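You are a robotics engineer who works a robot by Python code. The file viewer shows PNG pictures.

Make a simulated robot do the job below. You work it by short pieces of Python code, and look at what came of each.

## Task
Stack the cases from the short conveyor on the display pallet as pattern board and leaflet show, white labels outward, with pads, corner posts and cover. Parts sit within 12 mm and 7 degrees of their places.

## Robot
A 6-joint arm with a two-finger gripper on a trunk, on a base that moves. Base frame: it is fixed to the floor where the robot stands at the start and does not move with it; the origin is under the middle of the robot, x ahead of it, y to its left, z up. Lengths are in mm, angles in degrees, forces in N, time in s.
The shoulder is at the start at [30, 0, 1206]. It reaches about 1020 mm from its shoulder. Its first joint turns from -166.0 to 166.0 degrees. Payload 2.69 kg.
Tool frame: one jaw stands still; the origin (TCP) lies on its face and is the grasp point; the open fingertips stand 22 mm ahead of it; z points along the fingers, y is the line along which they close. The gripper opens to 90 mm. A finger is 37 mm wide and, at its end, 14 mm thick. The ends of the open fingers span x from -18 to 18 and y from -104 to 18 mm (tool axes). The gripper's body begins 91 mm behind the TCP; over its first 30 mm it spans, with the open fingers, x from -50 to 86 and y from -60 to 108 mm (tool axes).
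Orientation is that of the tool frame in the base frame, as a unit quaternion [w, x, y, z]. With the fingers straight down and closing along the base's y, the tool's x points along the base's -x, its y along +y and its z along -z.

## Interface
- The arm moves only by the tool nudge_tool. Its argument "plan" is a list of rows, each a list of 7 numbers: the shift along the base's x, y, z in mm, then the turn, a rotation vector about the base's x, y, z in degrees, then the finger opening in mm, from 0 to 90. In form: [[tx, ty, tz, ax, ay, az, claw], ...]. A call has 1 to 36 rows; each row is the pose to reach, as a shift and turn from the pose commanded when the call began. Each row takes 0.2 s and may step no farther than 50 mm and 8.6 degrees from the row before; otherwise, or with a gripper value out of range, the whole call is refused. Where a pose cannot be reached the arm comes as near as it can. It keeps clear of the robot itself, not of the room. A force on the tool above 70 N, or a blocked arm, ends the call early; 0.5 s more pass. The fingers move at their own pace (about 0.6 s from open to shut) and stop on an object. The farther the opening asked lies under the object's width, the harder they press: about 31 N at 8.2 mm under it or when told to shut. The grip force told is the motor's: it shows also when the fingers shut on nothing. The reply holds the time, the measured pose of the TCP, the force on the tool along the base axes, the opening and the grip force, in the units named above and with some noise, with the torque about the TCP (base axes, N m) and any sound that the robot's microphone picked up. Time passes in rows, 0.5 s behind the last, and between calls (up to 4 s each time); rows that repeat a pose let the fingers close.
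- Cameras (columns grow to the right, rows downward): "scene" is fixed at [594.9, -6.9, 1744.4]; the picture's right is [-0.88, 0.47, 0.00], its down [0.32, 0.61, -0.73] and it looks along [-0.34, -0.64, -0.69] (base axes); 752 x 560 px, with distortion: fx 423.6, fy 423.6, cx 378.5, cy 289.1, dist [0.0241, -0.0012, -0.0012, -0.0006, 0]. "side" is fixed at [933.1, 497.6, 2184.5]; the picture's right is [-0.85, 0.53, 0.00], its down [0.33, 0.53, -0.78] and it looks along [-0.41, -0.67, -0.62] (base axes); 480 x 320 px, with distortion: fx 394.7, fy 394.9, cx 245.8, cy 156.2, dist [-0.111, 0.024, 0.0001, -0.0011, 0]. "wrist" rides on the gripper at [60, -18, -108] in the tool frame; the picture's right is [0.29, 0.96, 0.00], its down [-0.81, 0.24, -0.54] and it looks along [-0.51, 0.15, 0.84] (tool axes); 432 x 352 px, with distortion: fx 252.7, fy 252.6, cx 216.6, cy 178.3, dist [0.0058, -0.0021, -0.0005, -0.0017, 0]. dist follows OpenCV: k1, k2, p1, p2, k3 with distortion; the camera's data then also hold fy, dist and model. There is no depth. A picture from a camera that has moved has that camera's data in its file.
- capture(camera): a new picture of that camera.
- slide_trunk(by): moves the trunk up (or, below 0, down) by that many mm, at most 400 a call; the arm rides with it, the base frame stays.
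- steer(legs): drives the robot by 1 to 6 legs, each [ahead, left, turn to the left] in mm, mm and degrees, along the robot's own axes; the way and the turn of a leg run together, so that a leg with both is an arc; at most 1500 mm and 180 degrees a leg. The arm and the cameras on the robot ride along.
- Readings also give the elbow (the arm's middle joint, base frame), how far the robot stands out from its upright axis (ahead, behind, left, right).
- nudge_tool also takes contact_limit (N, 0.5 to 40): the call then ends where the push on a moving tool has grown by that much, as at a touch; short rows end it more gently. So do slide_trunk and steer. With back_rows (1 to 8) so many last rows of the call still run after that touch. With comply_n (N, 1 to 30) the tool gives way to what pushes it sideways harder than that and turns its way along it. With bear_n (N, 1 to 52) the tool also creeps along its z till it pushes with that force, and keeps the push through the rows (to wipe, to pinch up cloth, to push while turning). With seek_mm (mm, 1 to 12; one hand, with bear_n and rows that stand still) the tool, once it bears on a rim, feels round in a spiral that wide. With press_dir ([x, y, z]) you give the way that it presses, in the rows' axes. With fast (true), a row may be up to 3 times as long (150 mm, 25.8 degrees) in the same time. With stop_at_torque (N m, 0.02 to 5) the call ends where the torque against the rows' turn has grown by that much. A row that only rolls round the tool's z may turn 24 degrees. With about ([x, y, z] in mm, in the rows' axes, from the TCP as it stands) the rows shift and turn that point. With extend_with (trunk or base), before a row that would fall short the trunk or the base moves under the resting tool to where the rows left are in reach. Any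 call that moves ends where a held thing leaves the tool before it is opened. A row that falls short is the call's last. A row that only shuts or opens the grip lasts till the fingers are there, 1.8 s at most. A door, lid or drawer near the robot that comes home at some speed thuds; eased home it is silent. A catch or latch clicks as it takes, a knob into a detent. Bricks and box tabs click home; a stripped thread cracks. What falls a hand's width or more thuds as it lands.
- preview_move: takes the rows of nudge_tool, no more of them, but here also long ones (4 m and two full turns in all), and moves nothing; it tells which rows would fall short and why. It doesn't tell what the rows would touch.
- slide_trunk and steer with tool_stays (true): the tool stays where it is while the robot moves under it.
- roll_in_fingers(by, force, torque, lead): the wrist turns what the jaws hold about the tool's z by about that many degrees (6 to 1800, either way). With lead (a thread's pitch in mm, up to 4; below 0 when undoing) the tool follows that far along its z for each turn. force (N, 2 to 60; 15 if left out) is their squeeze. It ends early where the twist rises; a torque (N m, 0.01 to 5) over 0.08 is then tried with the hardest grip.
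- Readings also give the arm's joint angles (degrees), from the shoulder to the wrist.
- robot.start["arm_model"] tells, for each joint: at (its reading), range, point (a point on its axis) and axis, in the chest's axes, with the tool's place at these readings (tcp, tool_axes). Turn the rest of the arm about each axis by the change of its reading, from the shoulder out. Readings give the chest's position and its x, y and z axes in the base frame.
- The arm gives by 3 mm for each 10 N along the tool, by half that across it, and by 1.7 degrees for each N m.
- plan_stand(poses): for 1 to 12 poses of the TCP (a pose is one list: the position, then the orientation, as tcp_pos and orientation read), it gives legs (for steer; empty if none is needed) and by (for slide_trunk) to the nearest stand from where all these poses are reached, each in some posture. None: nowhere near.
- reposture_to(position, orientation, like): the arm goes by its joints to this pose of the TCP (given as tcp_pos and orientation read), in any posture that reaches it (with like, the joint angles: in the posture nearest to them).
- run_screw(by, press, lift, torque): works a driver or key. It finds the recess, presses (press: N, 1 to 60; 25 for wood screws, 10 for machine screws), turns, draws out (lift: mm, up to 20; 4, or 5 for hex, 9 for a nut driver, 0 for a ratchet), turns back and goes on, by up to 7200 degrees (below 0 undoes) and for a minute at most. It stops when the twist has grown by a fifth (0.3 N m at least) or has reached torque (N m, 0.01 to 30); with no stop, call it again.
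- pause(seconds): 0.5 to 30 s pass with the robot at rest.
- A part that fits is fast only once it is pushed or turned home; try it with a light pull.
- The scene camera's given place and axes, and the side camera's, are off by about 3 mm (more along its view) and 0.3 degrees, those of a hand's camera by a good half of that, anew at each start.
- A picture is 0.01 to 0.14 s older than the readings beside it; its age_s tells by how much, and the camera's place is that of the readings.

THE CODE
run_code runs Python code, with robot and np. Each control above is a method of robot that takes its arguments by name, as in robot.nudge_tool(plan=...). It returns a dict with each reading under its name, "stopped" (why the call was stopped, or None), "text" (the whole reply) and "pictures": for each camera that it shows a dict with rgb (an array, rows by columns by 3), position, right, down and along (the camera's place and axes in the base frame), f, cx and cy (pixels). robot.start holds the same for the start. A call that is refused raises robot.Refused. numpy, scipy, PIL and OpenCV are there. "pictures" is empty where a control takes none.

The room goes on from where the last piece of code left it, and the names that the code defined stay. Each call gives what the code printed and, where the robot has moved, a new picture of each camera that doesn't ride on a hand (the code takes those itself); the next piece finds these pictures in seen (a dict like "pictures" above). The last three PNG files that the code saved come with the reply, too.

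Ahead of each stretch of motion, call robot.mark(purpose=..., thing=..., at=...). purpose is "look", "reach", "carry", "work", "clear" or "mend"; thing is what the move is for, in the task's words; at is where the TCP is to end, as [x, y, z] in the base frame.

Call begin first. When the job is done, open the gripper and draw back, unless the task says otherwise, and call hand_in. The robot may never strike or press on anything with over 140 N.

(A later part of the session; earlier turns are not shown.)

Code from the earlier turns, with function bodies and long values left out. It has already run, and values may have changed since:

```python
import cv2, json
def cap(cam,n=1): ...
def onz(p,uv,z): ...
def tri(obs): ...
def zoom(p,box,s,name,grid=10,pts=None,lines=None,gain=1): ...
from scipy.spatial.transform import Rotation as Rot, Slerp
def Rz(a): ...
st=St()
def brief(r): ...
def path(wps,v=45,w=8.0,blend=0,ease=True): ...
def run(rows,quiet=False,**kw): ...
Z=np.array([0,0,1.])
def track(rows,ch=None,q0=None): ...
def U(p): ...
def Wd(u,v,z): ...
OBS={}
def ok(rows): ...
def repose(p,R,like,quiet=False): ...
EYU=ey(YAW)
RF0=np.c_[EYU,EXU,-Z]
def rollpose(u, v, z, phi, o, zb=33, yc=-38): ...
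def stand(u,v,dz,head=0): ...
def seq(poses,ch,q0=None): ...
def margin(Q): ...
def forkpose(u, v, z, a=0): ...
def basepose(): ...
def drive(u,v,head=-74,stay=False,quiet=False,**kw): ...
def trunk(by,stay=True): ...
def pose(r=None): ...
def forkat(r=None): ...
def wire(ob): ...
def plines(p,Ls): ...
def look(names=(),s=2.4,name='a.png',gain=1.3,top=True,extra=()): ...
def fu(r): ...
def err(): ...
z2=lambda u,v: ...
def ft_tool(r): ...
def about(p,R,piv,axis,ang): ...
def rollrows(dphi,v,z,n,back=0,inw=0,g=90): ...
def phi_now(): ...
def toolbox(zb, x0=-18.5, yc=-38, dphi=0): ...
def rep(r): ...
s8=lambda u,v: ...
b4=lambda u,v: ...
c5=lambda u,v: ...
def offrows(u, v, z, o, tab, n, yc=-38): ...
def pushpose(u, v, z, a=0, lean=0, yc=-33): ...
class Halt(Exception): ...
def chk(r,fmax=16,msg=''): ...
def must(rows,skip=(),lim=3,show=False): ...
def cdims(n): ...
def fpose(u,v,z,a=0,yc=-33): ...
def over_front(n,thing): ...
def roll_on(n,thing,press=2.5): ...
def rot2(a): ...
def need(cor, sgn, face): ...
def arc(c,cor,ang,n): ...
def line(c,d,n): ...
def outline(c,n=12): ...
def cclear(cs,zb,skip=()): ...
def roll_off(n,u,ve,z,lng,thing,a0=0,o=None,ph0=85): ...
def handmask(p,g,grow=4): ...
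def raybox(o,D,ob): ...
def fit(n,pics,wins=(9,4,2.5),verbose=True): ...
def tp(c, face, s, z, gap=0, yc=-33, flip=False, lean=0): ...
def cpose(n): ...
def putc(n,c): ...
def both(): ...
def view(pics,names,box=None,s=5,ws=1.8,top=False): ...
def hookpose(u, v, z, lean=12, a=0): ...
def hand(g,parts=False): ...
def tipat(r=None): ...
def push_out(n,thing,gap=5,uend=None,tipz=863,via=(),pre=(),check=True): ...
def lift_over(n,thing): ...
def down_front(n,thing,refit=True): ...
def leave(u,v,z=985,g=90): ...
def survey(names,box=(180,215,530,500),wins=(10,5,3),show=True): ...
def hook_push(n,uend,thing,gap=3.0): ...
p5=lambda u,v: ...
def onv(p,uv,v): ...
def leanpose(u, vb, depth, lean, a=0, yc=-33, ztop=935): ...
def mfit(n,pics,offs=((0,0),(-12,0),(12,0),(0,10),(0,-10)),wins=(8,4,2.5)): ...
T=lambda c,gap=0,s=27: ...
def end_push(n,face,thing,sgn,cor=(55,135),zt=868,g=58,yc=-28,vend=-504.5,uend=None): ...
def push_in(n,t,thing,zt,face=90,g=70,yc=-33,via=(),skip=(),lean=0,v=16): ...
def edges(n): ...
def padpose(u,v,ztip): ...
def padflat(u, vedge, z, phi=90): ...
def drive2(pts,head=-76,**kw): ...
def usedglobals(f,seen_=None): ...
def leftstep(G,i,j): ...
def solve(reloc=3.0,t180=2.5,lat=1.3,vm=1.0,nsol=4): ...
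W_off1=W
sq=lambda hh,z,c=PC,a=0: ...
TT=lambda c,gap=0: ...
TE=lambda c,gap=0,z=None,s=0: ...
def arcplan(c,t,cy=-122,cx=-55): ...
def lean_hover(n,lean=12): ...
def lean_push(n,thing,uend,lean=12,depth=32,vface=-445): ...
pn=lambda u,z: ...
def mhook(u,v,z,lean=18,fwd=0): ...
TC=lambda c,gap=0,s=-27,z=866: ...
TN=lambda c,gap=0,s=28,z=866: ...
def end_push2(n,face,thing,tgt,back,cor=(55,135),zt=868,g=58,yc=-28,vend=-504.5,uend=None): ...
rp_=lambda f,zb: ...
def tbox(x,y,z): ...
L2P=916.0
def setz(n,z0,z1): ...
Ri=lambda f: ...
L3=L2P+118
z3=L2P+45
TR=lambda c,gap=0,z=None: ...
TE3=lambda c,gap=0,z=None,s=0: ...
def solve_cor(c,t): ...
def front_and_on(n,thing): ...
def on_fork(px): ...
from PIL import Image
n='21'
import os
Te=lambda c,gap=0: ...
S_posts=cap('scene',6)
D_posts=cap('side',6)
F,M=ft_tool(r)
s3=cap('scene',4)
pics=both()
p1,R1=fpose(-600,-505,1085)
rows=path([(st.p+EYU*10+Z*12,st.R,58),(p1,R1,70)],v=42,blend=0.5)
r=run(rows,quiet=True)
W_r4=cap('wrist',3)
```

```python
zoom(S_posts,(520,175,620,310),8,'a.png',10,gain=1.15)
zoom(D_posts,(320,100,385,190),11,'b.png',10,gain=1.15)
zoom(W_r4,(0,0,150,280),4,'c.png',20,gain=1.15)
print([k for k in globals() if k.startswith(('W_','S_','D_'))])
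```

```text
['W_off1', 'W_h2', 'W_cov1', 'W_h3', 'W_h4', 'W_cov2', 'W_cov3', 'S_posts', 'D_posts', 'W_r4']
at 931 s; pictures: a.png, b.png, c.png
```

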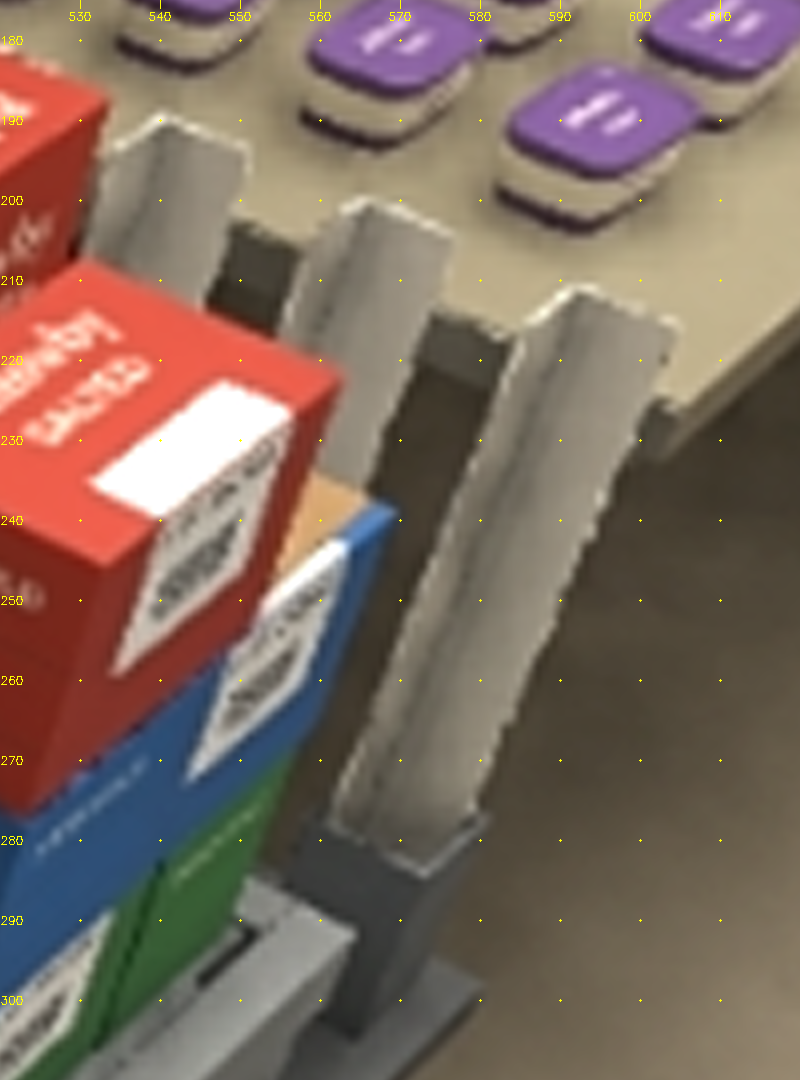

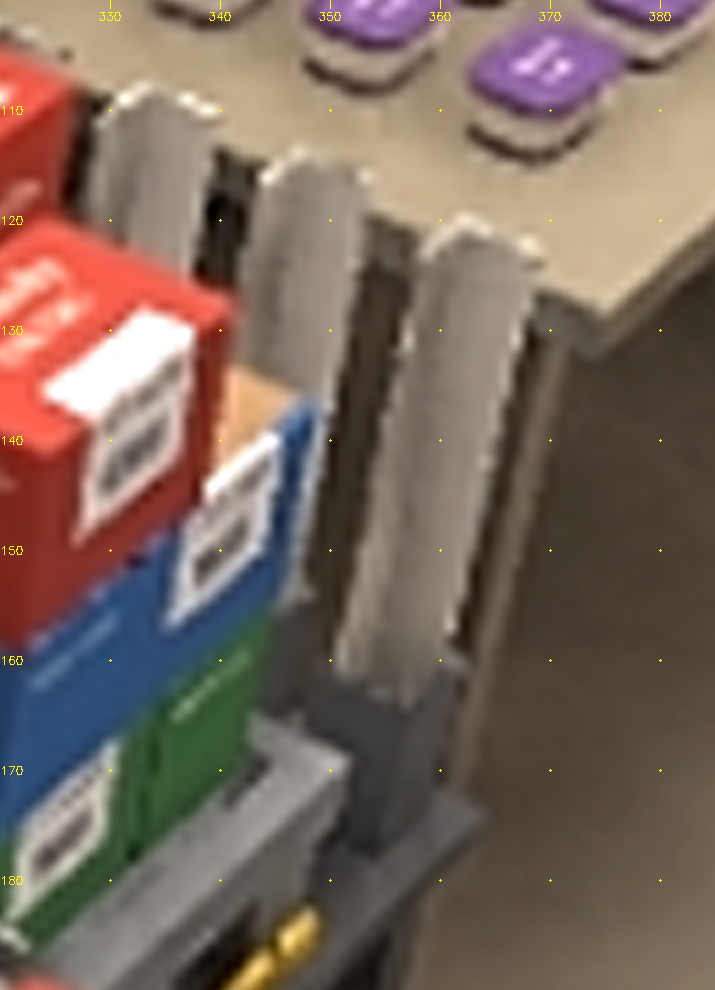

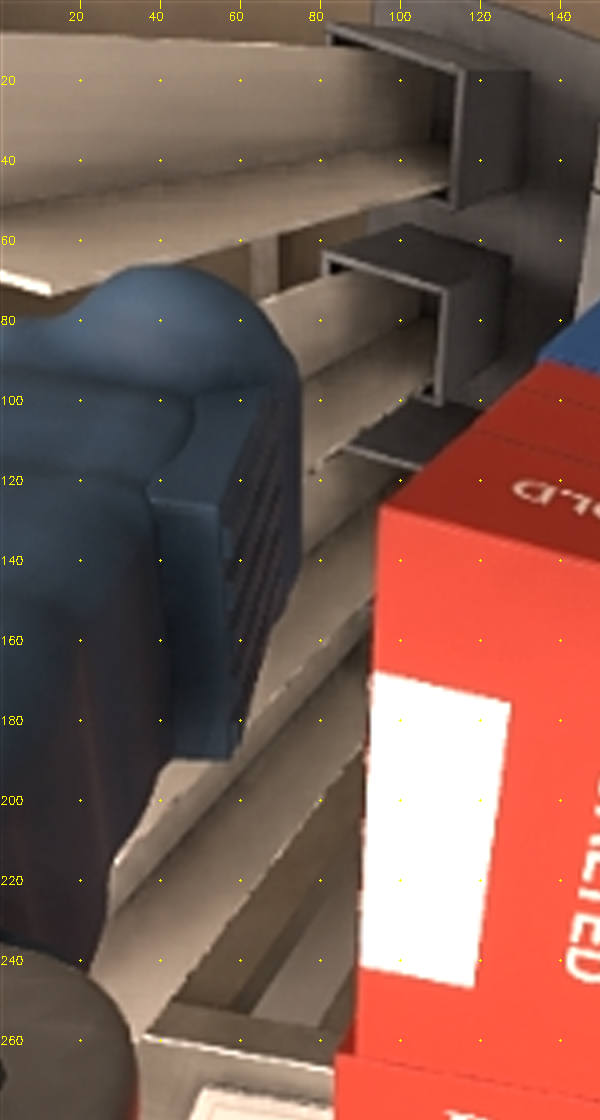

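```python
def T2(name,obs):
    X,e=tri(obs); print(name,U(X).round(1),[list(x) for x in e]); return U(X)
T2('P1 +u tip top',[(S_posts,(585,215.8)),(W_r4,(12.5,72.5))])
T2('H1 top ++',[(S_posts,(573,284.2)),(W_r4,(115.5,17.5))])
T2('H1 top +u -v',[(S_posts,(559,277)),(W_r4,(113.5,51.5))])
T2('H1 top -u +v',[(S_posts,(581.3,277)),(W_r4,(81.5,7.5))])
T2('H1 bottom ++',[(S_posts,(564.3,305)),(W_r4,(132,18))])
for z in (660,665,670,675): print(z,U(onz(W_r4,[(115.5,17.5),(113.5,51.5),(81.5,7.5),(111.5,72),(110,100.5),(81,64),(86,112)],z))[:,:2].round(0).tolist())
for k in ['W_off1','W_h2','W_h3','W_h4']: print(k,U(globals()[k]['position']))
ims=[cv2.resize(np.clip(globals()[k]['rgb']*1.2,0,255).astype(np.uint8),None,fx=1.7,fy=1.7,interpolation=cv2.INTER_CUBIC) for k in ['W_off1','W_h2','W_h3','W_h4']]
Image.fromarray(np.vstack([np.hstack(ims[:2]),np.hstack(ims[2:])])).save('a.png')
```

```text
P1 +u tip top [-778.2 -555.7  934.4] [[np.float64(0.6), np.float64(0.4)], [np.float64(0.1), np.float64(2.5)]]
H1 top ++ [-766.7 -501.   664.6] [[np.float64(0.6), np.float64(0.2)], [np.float64(0.2), np.float64(1.6)]]
H1 top +u -v [-766.4 -558.5  664.3] [[np.float64(0.4), np.float64(0.2)], [np.float64(0.0), np.float64(0.9)]]
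H1 top -u +v [-827.2 -501.2  664. ] [[np.float64(0.1), np.float64(0.0)], [np.float64(0.0), np.float64(0.2)]]
H1 bottom ++ [-768.2 -501.2  552.8] [[np.float64(0.4), np.float64(0.2)], [np.float64(0.1), np.float64(0.9)]]
660 [[-769.0, -499.0], [-768.0, -558.0], [-829.0, -501.0], [-769.0, -598.0], [-768.0, -658.0], [-829.0, -600.0], [-817.0, -699.0]]
665 [[-767.0, -499.0], [-766.0, -557.0], [-827.0, -501.0], [-767.0, -596.0], [-766.0, -656.0], [-827.0, -599.0], [-815.0, -697.0]]
670 [[-765.0, -498.0], [-765.0, -556.0], [-825.0, -500.0], [-766.0, -595.0], [-765.0, -654.0], [-825.0, -597.0], [-813.0, -695.0]]
675 [[-764.0, -498.0], [-763.0, -555.0], [-822.0, -500.0], [-764.0, -593.0], [-763.0, -652.0], [-822.0, -596.0], [-811.0, -692.0]]
W_off1 [-518.2 -441.9  930.7]
W_h2 [-555.4 -418.8 1056.3]
W_h3 [-528.8 -440.6 1089.8]
W_h4 [-454.2 -445.4 1095.1]
at 931 s; pictures: a.png
```

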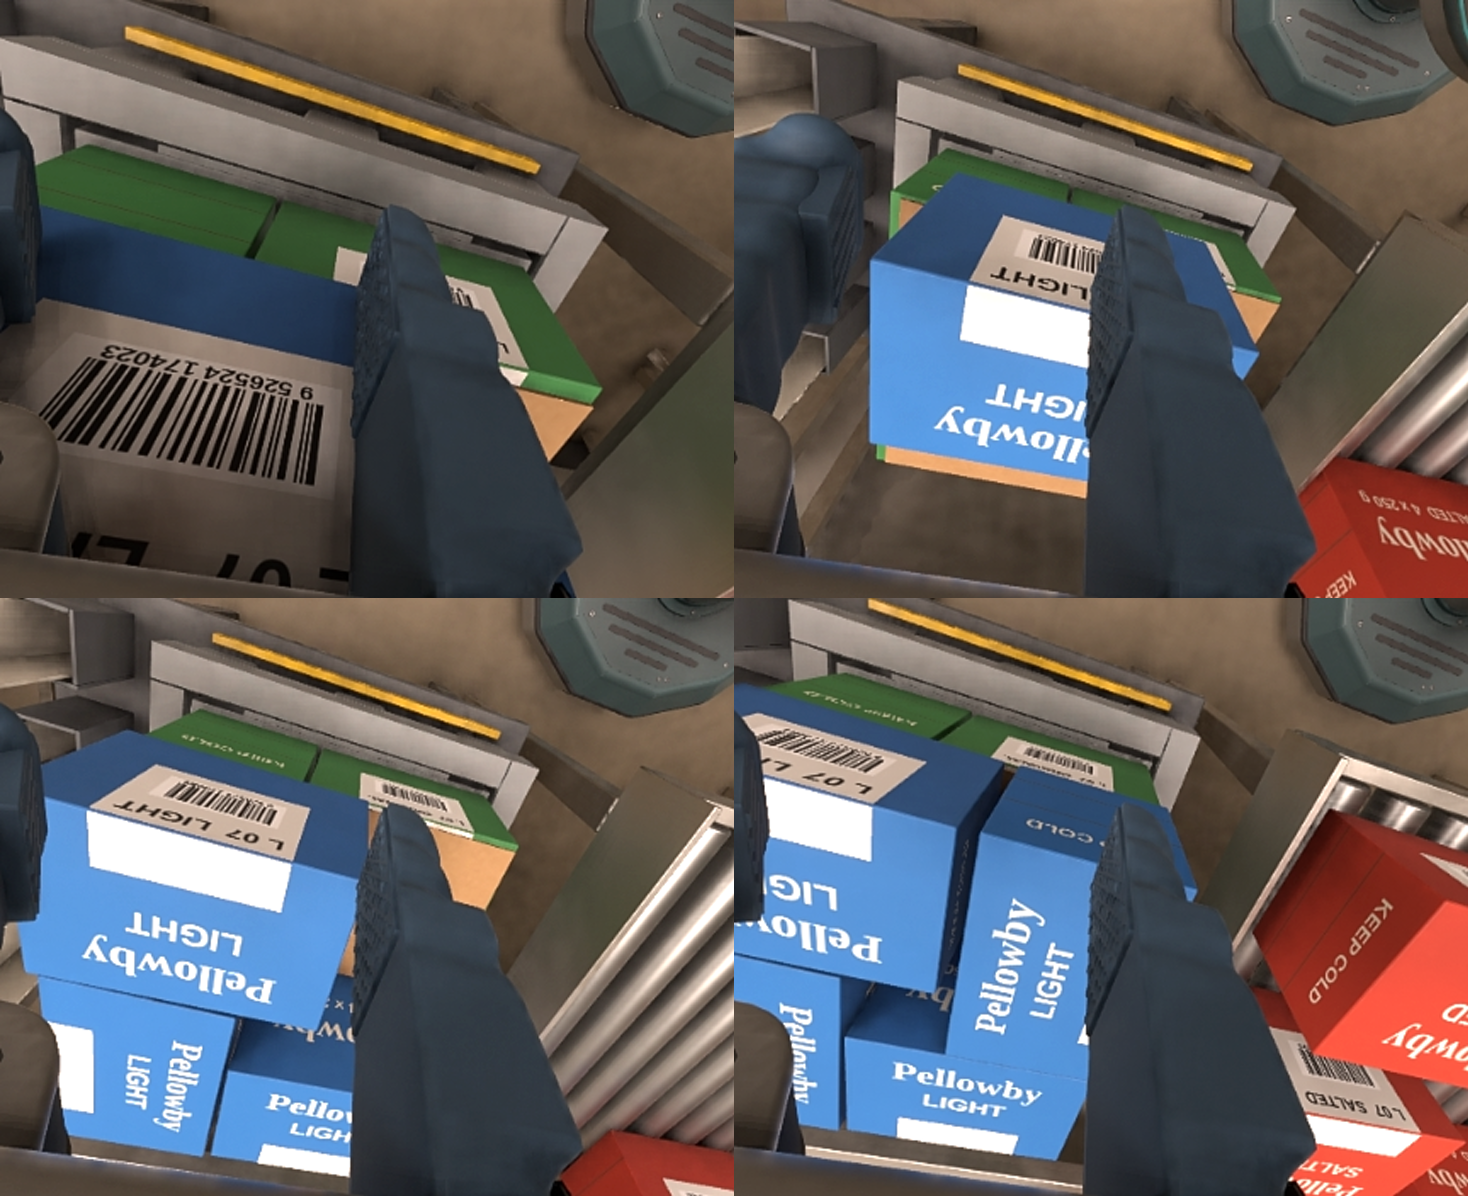

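```python
def tile(specs,name,cols=2):
    ims=[]
    for p,box,s,g in specs:
        zoom(p,box,s,'t.png',10,gain=g); ims.append(np.array(Image.open('t.png')))
    os.remove('t.png'); H=max(i.shape[0] for i in ims); W=max(i.shape[1] for i in ims)
    ims=[np.pad(i,((0,H-i.shape[0]),(0,W-i.shape[1]),(0,0))) for i in ims]
    while len(ims)%cols: ims.append(np.zeros_like(ims[0]))
    Image.fromarray(np.vstack([np.hstack(ims[i:i+cols]) for i in range(0,len(ims),cols)])).save(name)
tile([(W_off1,(20,50,120,110),7,1.5),(W_off1,(255,120,355,180),7,1.5),(W_r4,(145,35,215,77),10,1.5),(W_r4,(260,75,330,117),10,1.5)],'a.png')
zoom(W_r4,(20,250,220,352),6,'b.png',10)
zoom(S_posts,(375,105,485,235),8,'c.png',10)
```

```text
at 931 s; pictures: a.png, b.png, c.png
```

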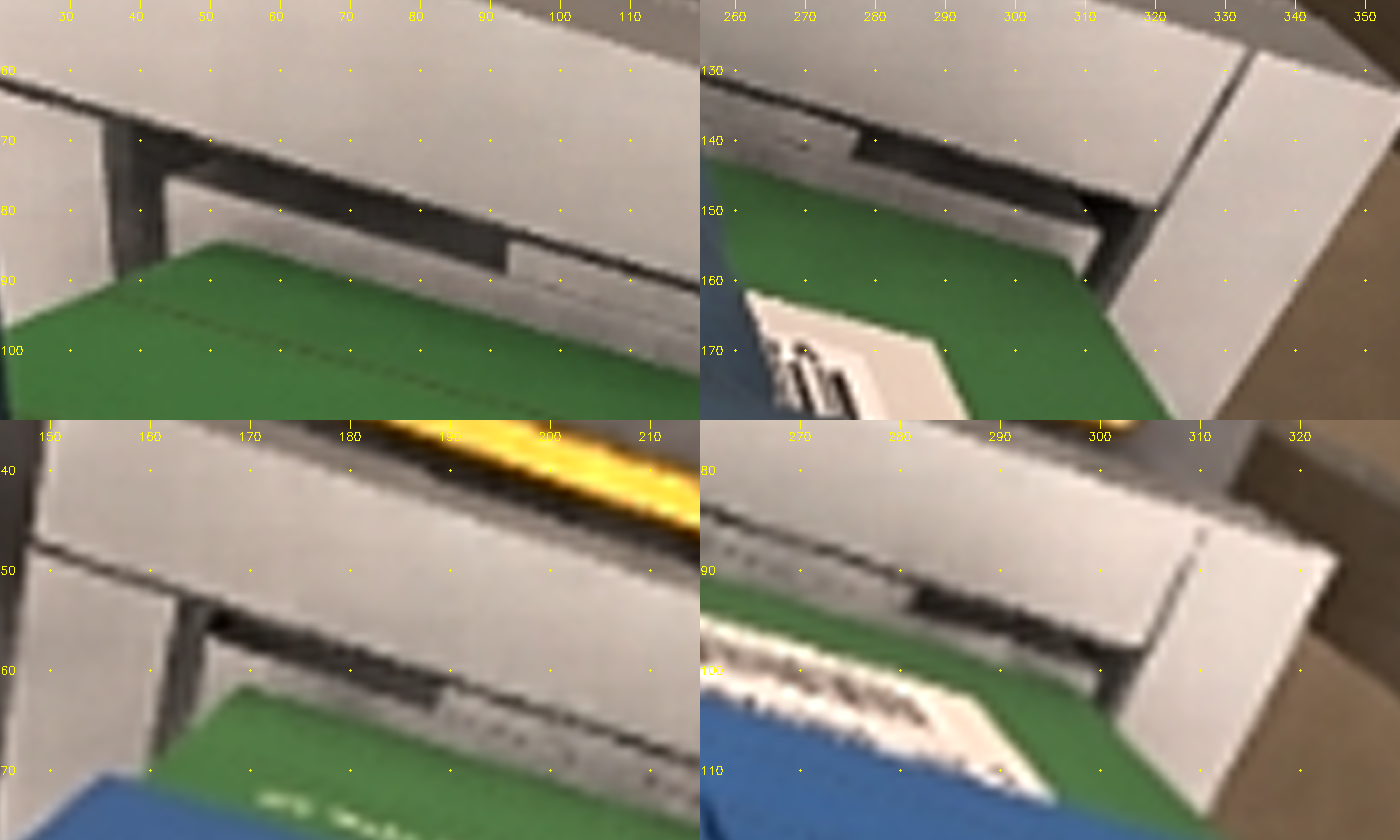

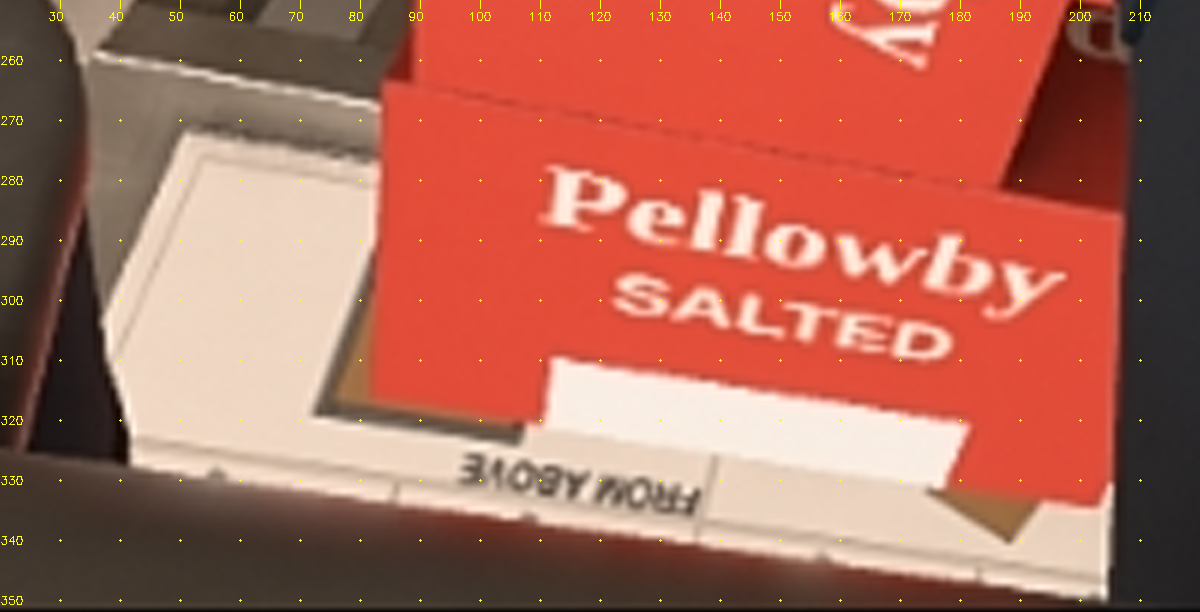

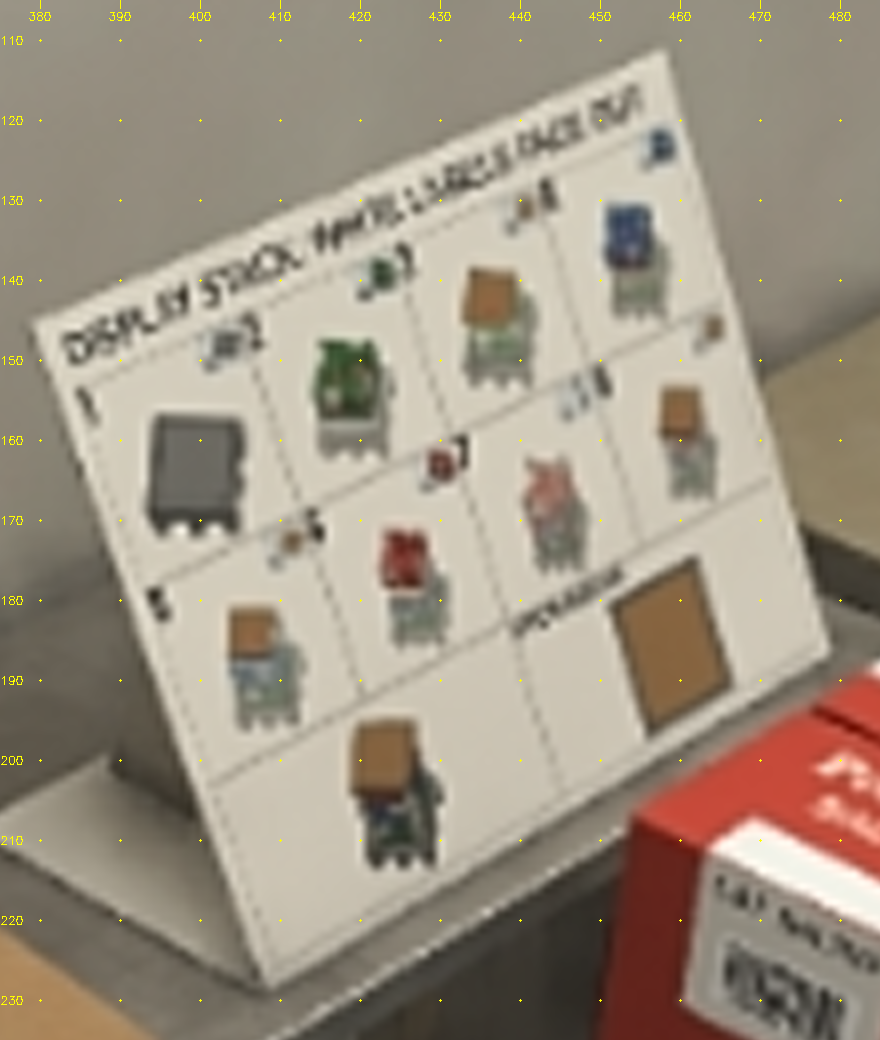

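```python
T2('leaflet bottom -u',[(S_posts,(479,187)),(W_r4,(50.5,271.5))])
print(U(onz(S_posts,[(409,229),(479,187)],875)))
for nm,px in (('top+u',(379,145)),('top-u',(458,111))): print(nm,[U(onz(S_posts,[px],z))[0].round(0).tolist() for z in (1050,1080,1110,1140)])
def gp(cu,cv,rot,fl,z,s=26,t=3.5):
    # tool pose that pinches flange fl ('X' or 'Y') of a post whose OUTER corner is at (cu,cv), turned by rot from the holder's way
    loc=np.array([s,t]) if fl=='X' else np.array([t,s]); q=np.array([cu,cv])+rot2(rot)@loc
    return Wd(q[0],q[1],z),Rz(rot+(90 if fl=='X' else 0))@RF0
SC=np.array([-520.6,-679.5]); HO=149
CRN={'far-u':(-1,-1,0),'far+u':(1,-1,90),'near+u':(1,1,-180),'near-u':(-1,1,-90)}
for bu in (-500,-560,-620):
  for dz in (-267,-150,-50):
    ch=stand(bu,-172,dz,-76); out=[]
    for i,(k,(a_,b_,rot)) in zip((3,2,1,0),CRN.items()):
        cu,cv=-820,-553-99.3*i
        P=[gp(cu,cv,0,'X',935),gp(cu,cv,0,'X',1075)]+[gp(cu+(SC[0]+a_*HO-cu)*f,cv+(SC[1]+b_*HO-cv)*f,rot*f,'X',1075) for f in np.linspace(0,1,9)[1:]]
        out.append(margin(seq(P,ch)))
    print(bu,dz,out)
```

```text
leaflet bottom -u [-800.3 -995.   858. ] [[np.float64(-0.0), np.float64(-0.3)], [np.float64(0.5), np.float64(-0.5)]]
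[[-361.5 -977.2  875. ]
 [-772.2 -977.7  875. ]]
top+u [[-485.0, -1255.0, 1050.0], [-439.0, -1208.0, 1080.0], [-393.0, -1161.0, 1110.0], [-348.0, -1115.0, 1140.0]]
top-u [[-952.0, -1254.0, 1050.0], [-887.0, -1207.0, 1080.0], [-821.0, -1161.0, 1110.0], [-755.0, -1114.0, 1140.0]]
-500 -267 [(3, 5, 84, 25), (3, 6, 71, 0), (31, 5, 64, 0), (35, 5, 59, 0)]
-500 -150 [(27, 5, 69, 0), (3, 6, 57, 0), (22, 3, 48, 0), (29, 3, 42, 0)]
-500 -50 [(41, 5, 59, 0), (3, 6, 46, 0), (13, 3, 36, 0), (20, 3, 28, 0)]
-560 -267 [(6, 5, 80, 0), (9, 6, 68, 0), (33, 5, 62, 0), (31, 3, 58, 0)]
-560 -150 [(32, 5, 65, 0), (9, 6, 54, 0), (25, 3, 46, 0), (23, 3, 40, 0)]
-560 -50 [(45, 5, 55, 0), (9, 6, 43, 0), (17, 3, 33, 0), (17, 3, 25, 0)]
-620 -267 [(15, 5, 77, 0), (14, 6, 67, 0), (34, 5, 60, 0), (26, 3, 57, 0)]
-620 -150 [(35, 5, 63, 0), (14, 6, 52, 0), (29, 3, 44, 0), (18, 3, 38, 0)]
-620 -50 [(48, 5, 53, 0), (14, 6, 41, 0), (21, 3, 31, 0), (15, 3, 22, 0)]
at 931 s; pictures: none, as the robot has not moved
```

```python
OBS['leaflet']=(np.array([-590.,-1075.,990.]),np.array([215.,82.,132.]),0)
del OBS['posts']
for i in range(4):
    OBS['h%d'%i]=(np.array([-797.,-529.5-99.3*i,609.]),np.array([30.,30.,56.]),0)
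def setpost(name,cu,cv,rot,ztop,L=380,w=45,t=3.5):
    for fl,loc,h in (('X',(w/2,t/2),(w/2,t/2)),('Y',(t/2,w/2),(t/2,w/2))):
        q=np.array([cu,cv])+rot2(rot)@np.array(loc); OBS[name+fl]=(np.array([q[0],q[1],ztop-L/2]),np.array([h[0],h[1],L/2]),rot)
for i in range(4): setpost('p%d'%i,-820.5,-553-99.3*i,0,934)
for bu in (-300,-360,-420):
  for dz in (-267,-200,-140):
    ch=stand(bu,-170,dz,-76); out=[]
    for i,k in ((0,'near-u'),(1,'near+u')):
        a_,b_,rot=CRN[k]; cu,cv=-820,-553-99.3*i
        P=[gp(cu,cv,0,'X',940),gp(cu,cv,0,'X',1085)]+[gp(cu+(SC[0]+a_*(HO+20)-cu)*f,cv+(SC[1]+b_*(HO+40)-cv)*f,rot*f,'X',1085) for f in np.linspace(0,1,9)[1:]]
        out.append(margin(seq(P,ch)))
    print(bu,dz,out)
Ls=[l for k in OBS if k[0] in 'hp' and k[1].isdigit() for l in wire(OBS[k])]
zoom(S_posts,(500,165,620,320),6,'a.png',10,lines=plines(S_posts,Ls),gain=1.15)
zoom(W_r4,(0,0,150,280),4,'b.png',20,lines=plines(W_r4,Ls),gain=1.15)
```

```text
-300 -267 [(23, 5, 70, 0), (12, 5, 77, 0)]
-300 -200 [(27, 6, 62, 0), (23, 3, 69, 0)]
-300 -140 [(27, 6, 54, 0), (16, 3, 60, 0)]
-360 -267 [(28, 5, 66, 0), (21, 5, 72, 0)]
-360 -200 [(31, 6, 57, 0), (22, 3, 64, 0)]
-360 -140 [(31, 6, 50, 0), (15, 3, 57, 0)]
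-420 -267 [(31, 5, 63, 0), (26, 5, 68, 0)]
-420 -200 [(35, 6, 54, 0), (22, 3, 60, 0)]
-420 -140 [(32, 3, 46, 0), (15, 3, 52, 0)]
at 931 s; pictures: a.png, b.png
```

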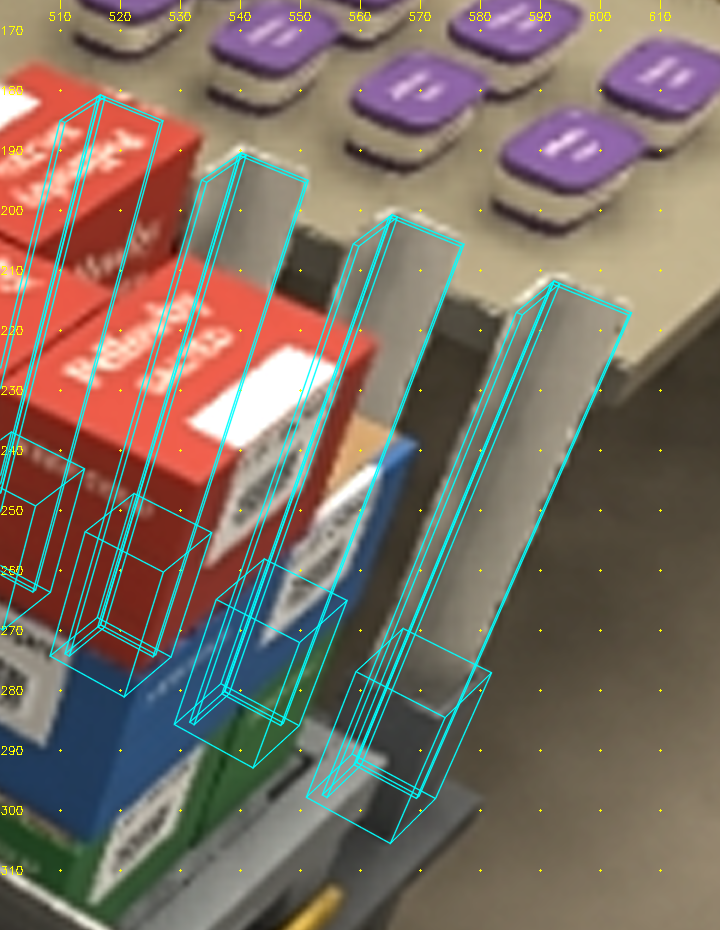

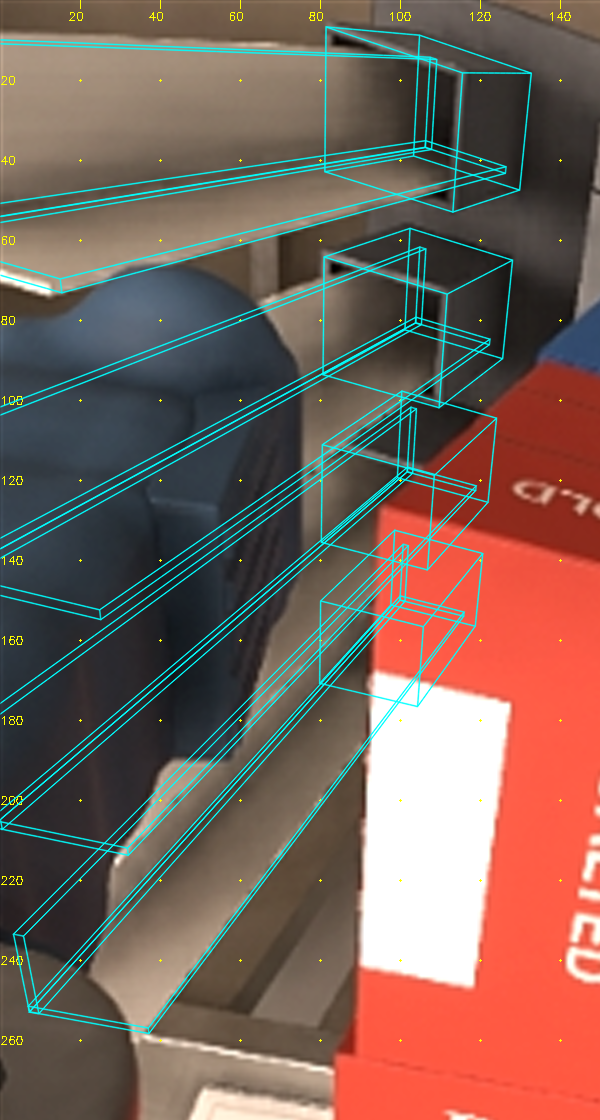

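```python
PO=[np.array([-820.5,-553-99.3*i]) for i in range(4)]
pg,Rg=gp(*PO[0],0,'X',934+22-14)
robot.mark(purpose='reach',thing='corner post',at=list(map(float,pg)))
r=drive(-325,-170,-76)
ph=pg+EYU*6+Z*40
rows=path([(ph+Z*30,Rg,26),(ph,Rg,26)],v=40,w=8.3,blend=0.5); must(rows,lim=3,show=True); print(margin(track(rows)))
r=run(rows,quiet=True); chk(r,4); print(U(err()))
W_p0=cap('wrist',3); s2=cap('scene',4)
Ls=[l for k in ('p0X','p0Y','p1X','p1Y','h0') for l in wire(OBS[k])]
zoom(W_p0,(0,0,432,352),3,'a.png',20,lines=plines(W_p0,Ls),gain=1.15)
zoom(s2,(520,120,680,320),5,'b.png',20,gain=1.15)
```

```text
t 932.8 tcp [-635.3, -726.3, 1108.9] F [1.0, -0.2, 0.1] M [0.03, 0.03, 0.0] open 69.6 0.0 J [54.4, 24.6, 0.0, 62.7, -0.1, 92.4, -57.4] stop None
  base [-324.  -171.3] -75.9 tcp [-810.9 -523.1 1108.9]
  clear {}
(23, 5, 73, 0)
[-0.5  1.7  1. ]
at 936 s; pictures: scene, side, a.png, b.png
```

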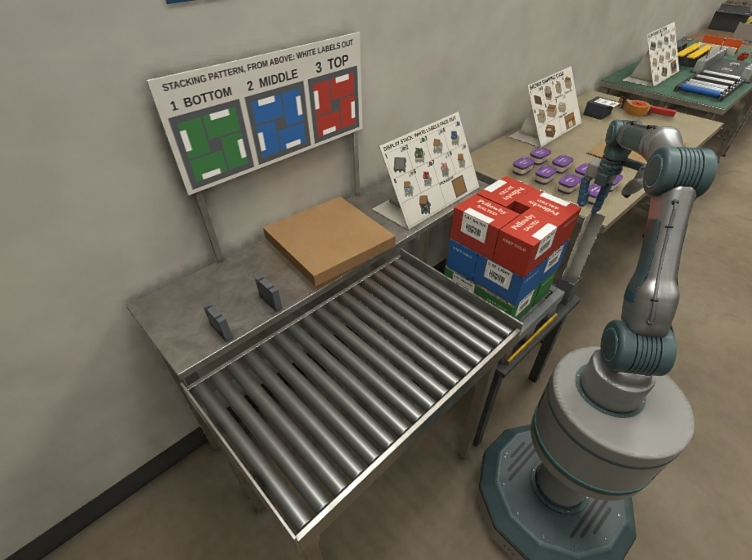

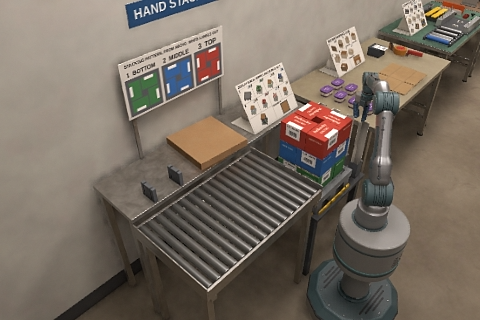

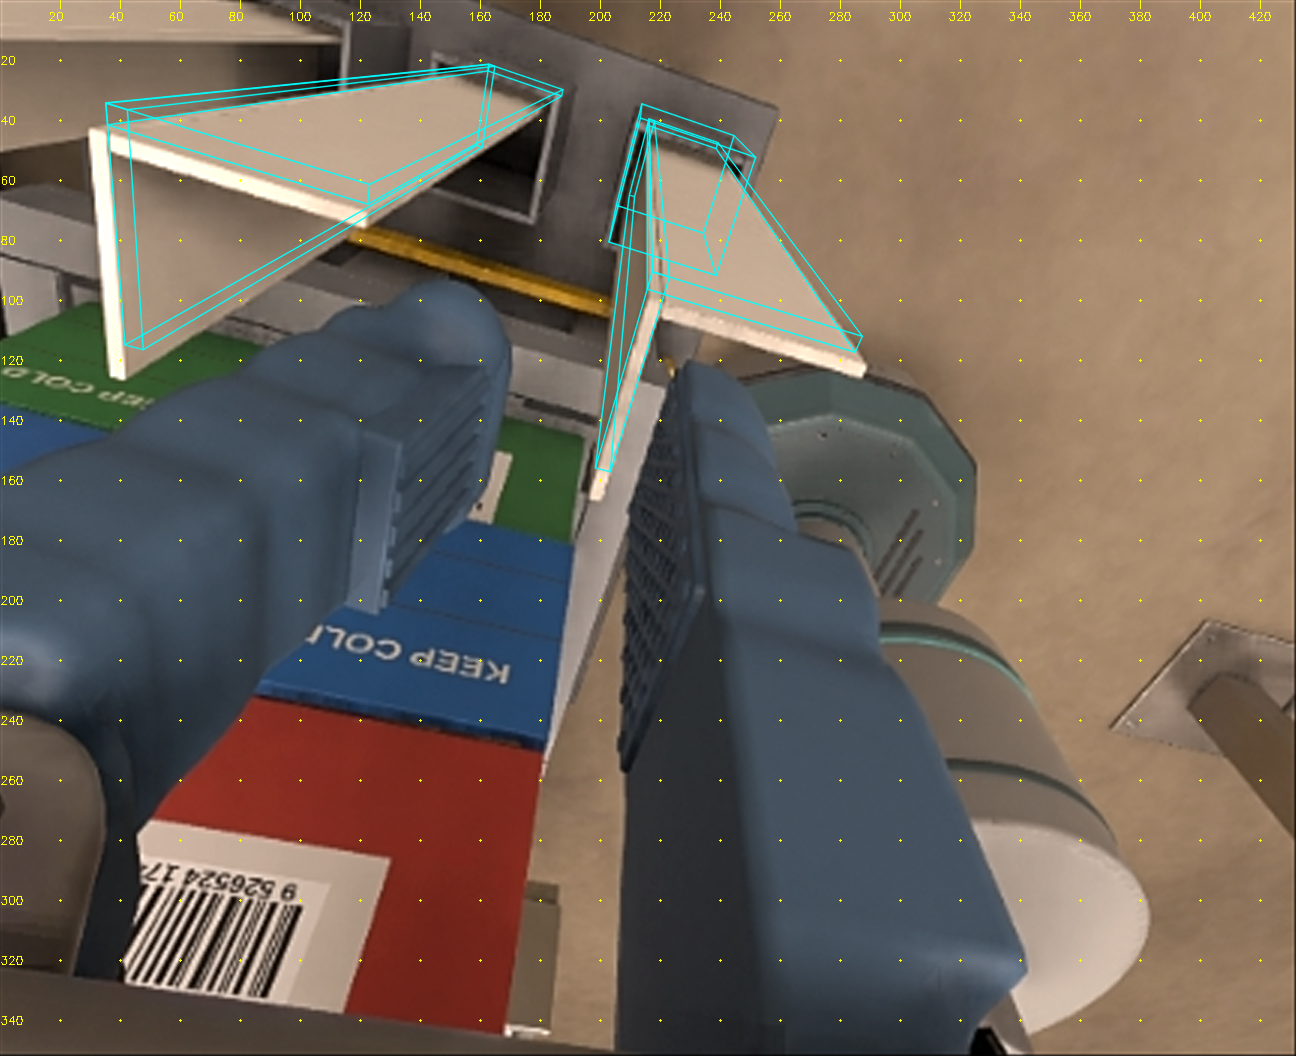

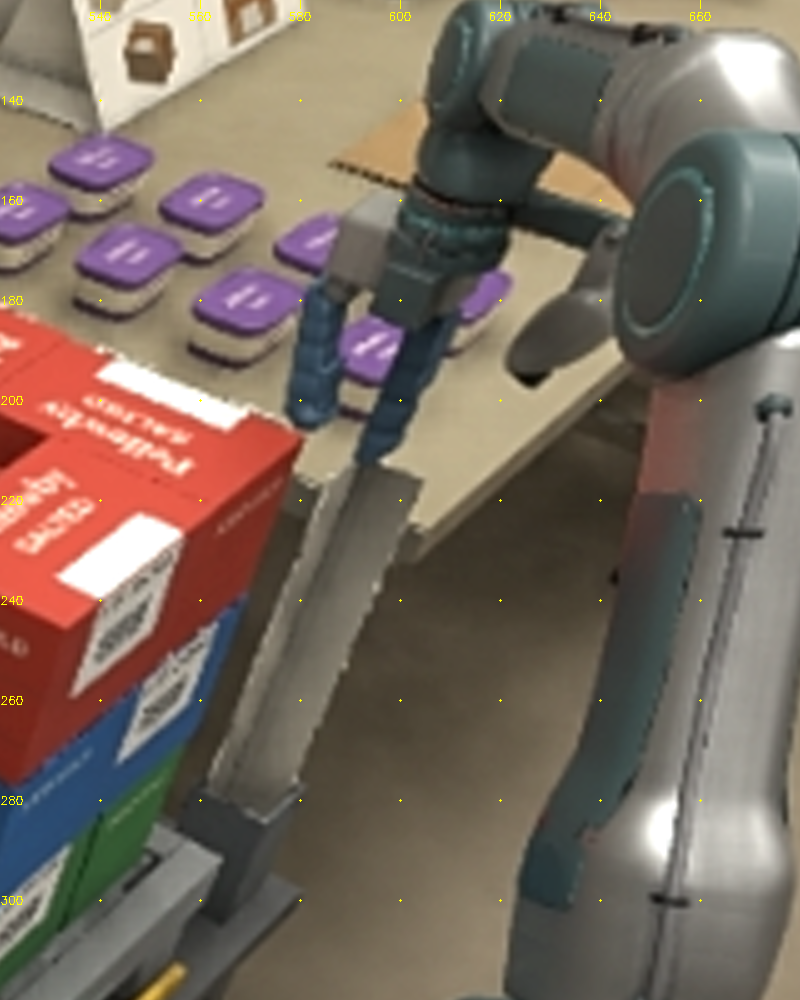

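```python
tile([(W_p0,(190,85,300,175),7,1.0),(W_p0,(22,35,132,130),7,1.0)],'a.png')
T2('P0 X tip',[(W_p0,(199,166.3)),(W_r4,(12.7,72.2))])
T2('P2 X tip?',[(S_posts,(585,215.8)),(W_p0,(199,166.3))])
T2('P0 corner',[(S_posts,(593,210.8)),(W_p0,(217,97))])
T2('P0 Y tip',[(S_posts,(604.5,215.5)),(W_p0,(288,122.5))])
T2('P1 corner',[(S_posts,(566,199.8)),(W_p0,(30,42.5))])
for z in (932,935,938,941): print(z,U(onz(W_p0,[(217,97),(288.5,121),(197,166),(30,42.5),(122.3,70),(36.5,125.5)],z))[:,:2].round(1).tolist())
print(U(W_p0['position']))
```

```text
P0 X tip [-772.5 -550.6  941.9] [[np.float64(1.0), np.float64(-0.1)], [np.float64(0.3), np.float64(0.8)]]
P2 X tip? [-770.4 -553.4  939.9] [[np.float64(0.7), np.float64(0.2)], [np.float64(-3.6), np.float64(-0.0)]]
P0 corner [-818.4 -552.   939.5] [[np.float64(-0.2), np.float64(-0.0)], [np.float64(1.0), np.float64(-0.0)]]
P0 Y tip [-816.  -509.2  941.6] [[np.float64(0.6), np.float64(0.0)], [np.float64(-2.8), np.float64(-0.0)]]
P1 corner [-817.4 -650.5  940.5] [[np.float64(-0.1), np.float64(-0.2)], [np.float64(1.8), np.float64(0.3)]]
932 [[-816.3, -551.9], [-814.9, -504.0], [-766.4, -551.7], [-815.1, -656.4], [-815.4, -607.8], [-766.1, -657.0]]
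935 [[-817.1, -552.2], [-815.7, -505.2], [-768.1, -552.0], [-815.9, -654.6], [-816.1, -607.0], [-767.9, -655.2]]
938 [[-817.8, -552.4], [-816.5, -506.3], [-769.8, -552.2], [-816.7, -652.9], [-816.9, -606.2], [-769.6, -653.4]]
941 [[-818.6, -552.6], [-817.3, -507.5], [-771.5, -552.5], [-817.5, -651.1], [-817.7, -605.3], [-771.3, -651.6]]
[-855.5 -564.3 1086.9]
at 936 s; pictures: a.png
```

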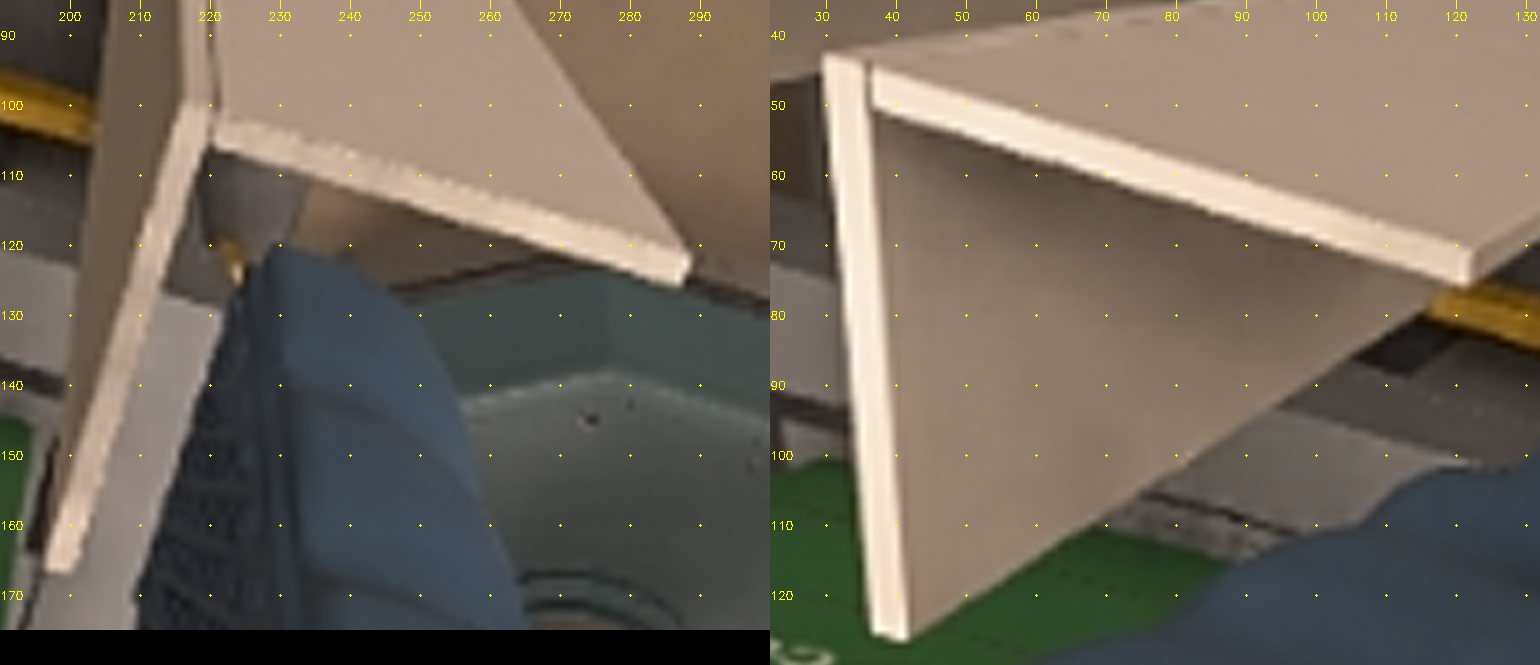

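```python
PO=[np.array([-817.5,-552.6-99*i]) for i in range(4)]; PT=940.
for i in range(4): setpost('p%d'%i,*PO[i],0,PT,L=387,t=3)
pg,Rg=gp(*PO[0],0,'X',PT+22-15,s=26,t=3); e=err()
rows=path([(pg+e+EYU*4+Z*16,Rg,26),(pg+e+EYU*4,Rg,26)],v=22); must(rows,lim=1,show=True)
r=run(rows,quiet=True); chk(r,3); e=err(); print(U(e))
r=run([(pg+e+EYU*0.5,Rg,14),(pg+e+EYU*0.3,Rg,0),(pg+e+EYU*0.3,Rg,0)],quiet=True); brief(r); print(U(r['tcp_pos']))
W_g0=cap('wrist',3)
Ls=[l for k in ('p0X','p0Y','p1X','p1Y','h0') for l in wire(OBS[k])]
zoom(W_g0,(0,0,432,352),3,'a.png',20,lines=plines(W_g0,Ls),gain=1.1)
```

```text
  clear {('p0X', 'F'): (5.7, 3), ('p0Y', 'F'): (4.4, 2), ('p1Y', 'M'): (13.4, 3), ('p0X', 'M'): (18.9, 3), ('p0Y', 'M'): (19.4, 2)}
[2.1 0.3 1.7]
t 938.3 tcp [-608.6, -745.8, 948.1] F [0.4, -0.1, -0.7] M [0.16, 0.06, 0.0] open 3.0 28.3 J [51.1, 26.0, 0.0, 85.2, -0.2, 68.7, -142.8] stop None
[-790.6 -549.2  948.1]
at 938 s; pictures: scene, side, a.png
```

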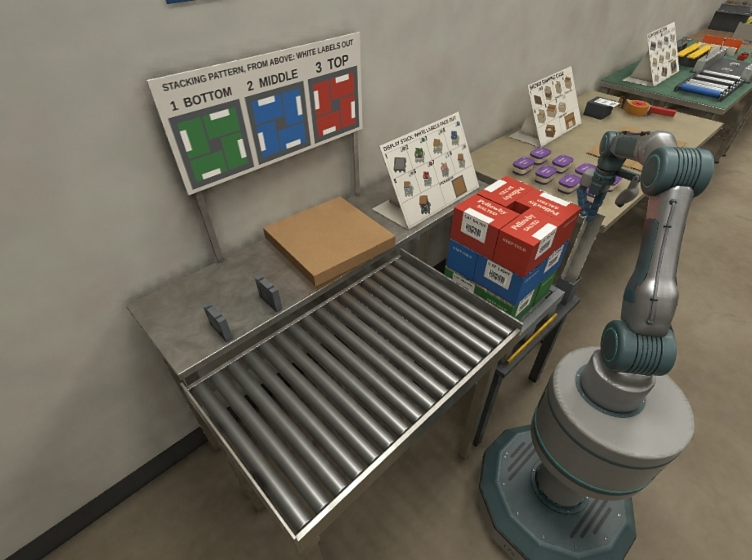

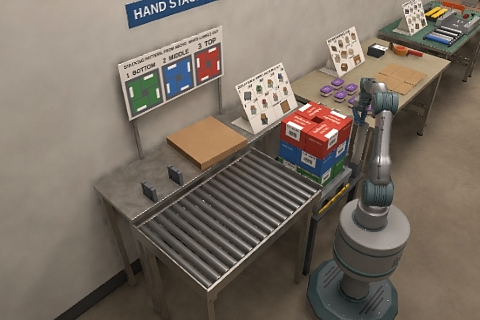

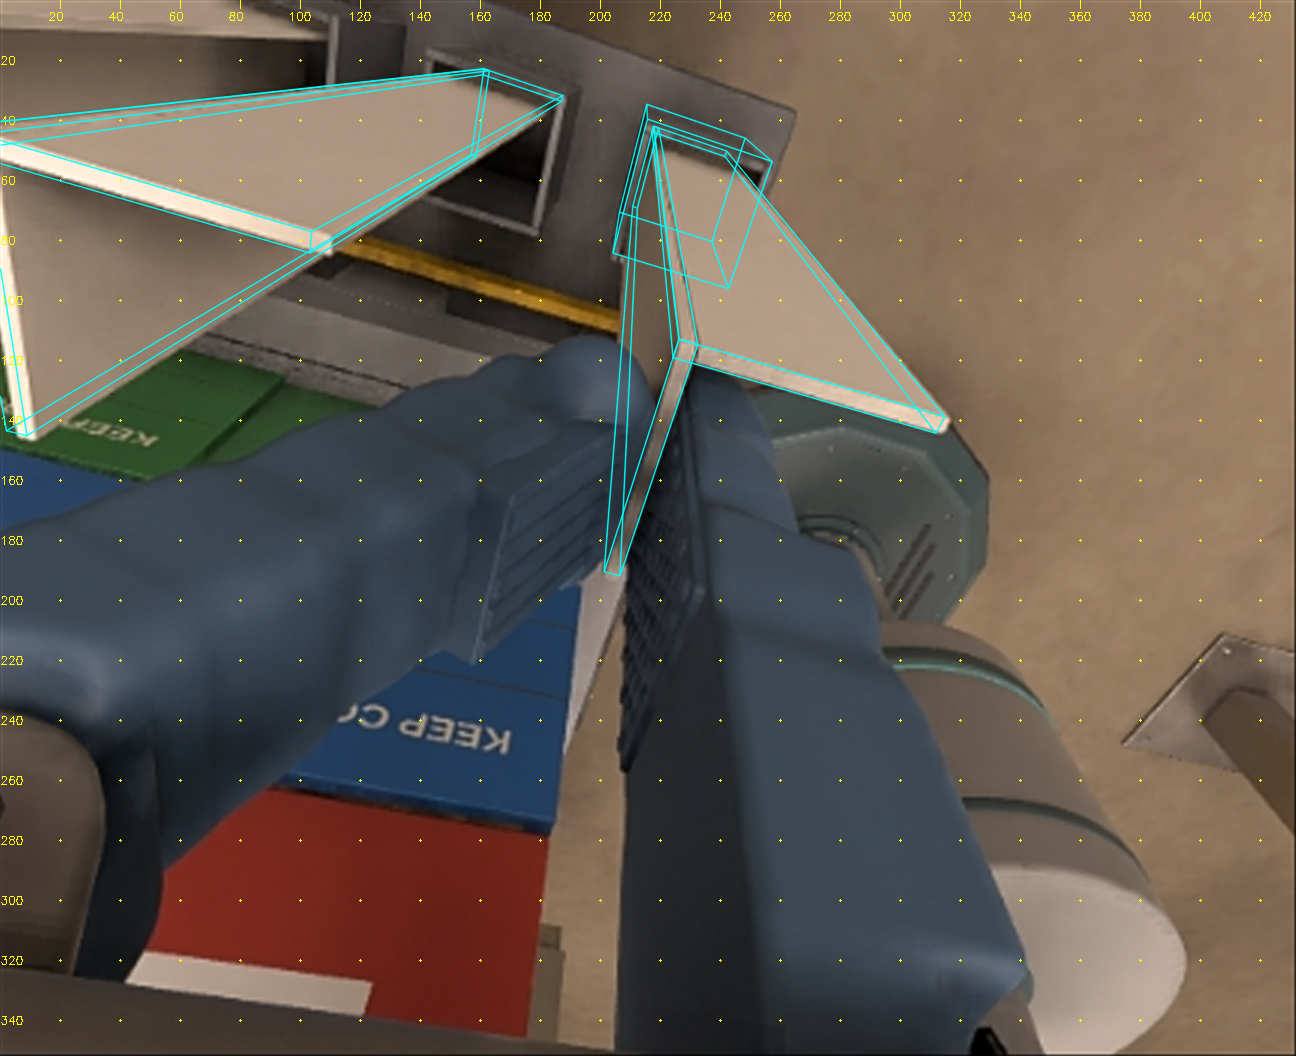

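```python
for k in ('p0X','p0Y'): del OBS[k]
pe,Re=gp(SC[0]-HO,SC[1]+HO,-90,'X',1060,t=3)
robot.mark(purpose='carry',thing='corner post',at=list(map(float,pe)))
top=pg+Z*140
rows=path([(top,Rg,0)],v=32); must(rows,lim=2,show=True); r=run(rows,quiet=True); brief(r)
w=cap('wrist',4); s2=cap('scene',5); d2=cap('side',5)
def postlines(p,R,off=(26,3,7),L=387,w=45,t=3,rv=(0,0,0)):
    # L-profile in the tool frame: flange X pinched; off = (x of outer corner, thickness, z of top)
    s,t_,zt=off; O=np.array([s,-t_,zt]); Q=Rot.from_rotvec(np.radians(rv)).as_matrix(); pv=np.array([0,0,20.])
    prof=np.array([(0,0),(-w,0),(-w,t),(-t,t),(-t,w),(0,w),(0,0)],float)
    f=lambda xy,z:p+((np.c_[xy,np.full(len(xy),z)]+O-pv)@Q.T+pv)@R.T
    A,B=f(prof,0),f(prof,L)
    return [A,B]+[np.array([A[i],B[i]]) for i in (0,1,5)]
p_,R_=pose(); Ls=postlines(p_,R_,(26.9,3,8))
zoom(w,(170,20,350,200),6,'a.png',10,lines=plines(w,Ls),gain=1.1)
zoom(s2,(540,130,660,310),6,'b.png',10,lines=plines(s2,Ls),gain=1.15)
```

```text
clear {}
t 940.0 tcp [-610.9, -743.4, 1086.4] F [0.3, -0.6, -0.8] M [0.0, -0.04, 0.02] open 3.0 27.7 J [51.5, 23.9, 0.0, 67.2, 0.0, 88.8, -143.3] stop None
at 940 s; pictures: scene, side, a.png, b.png
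```

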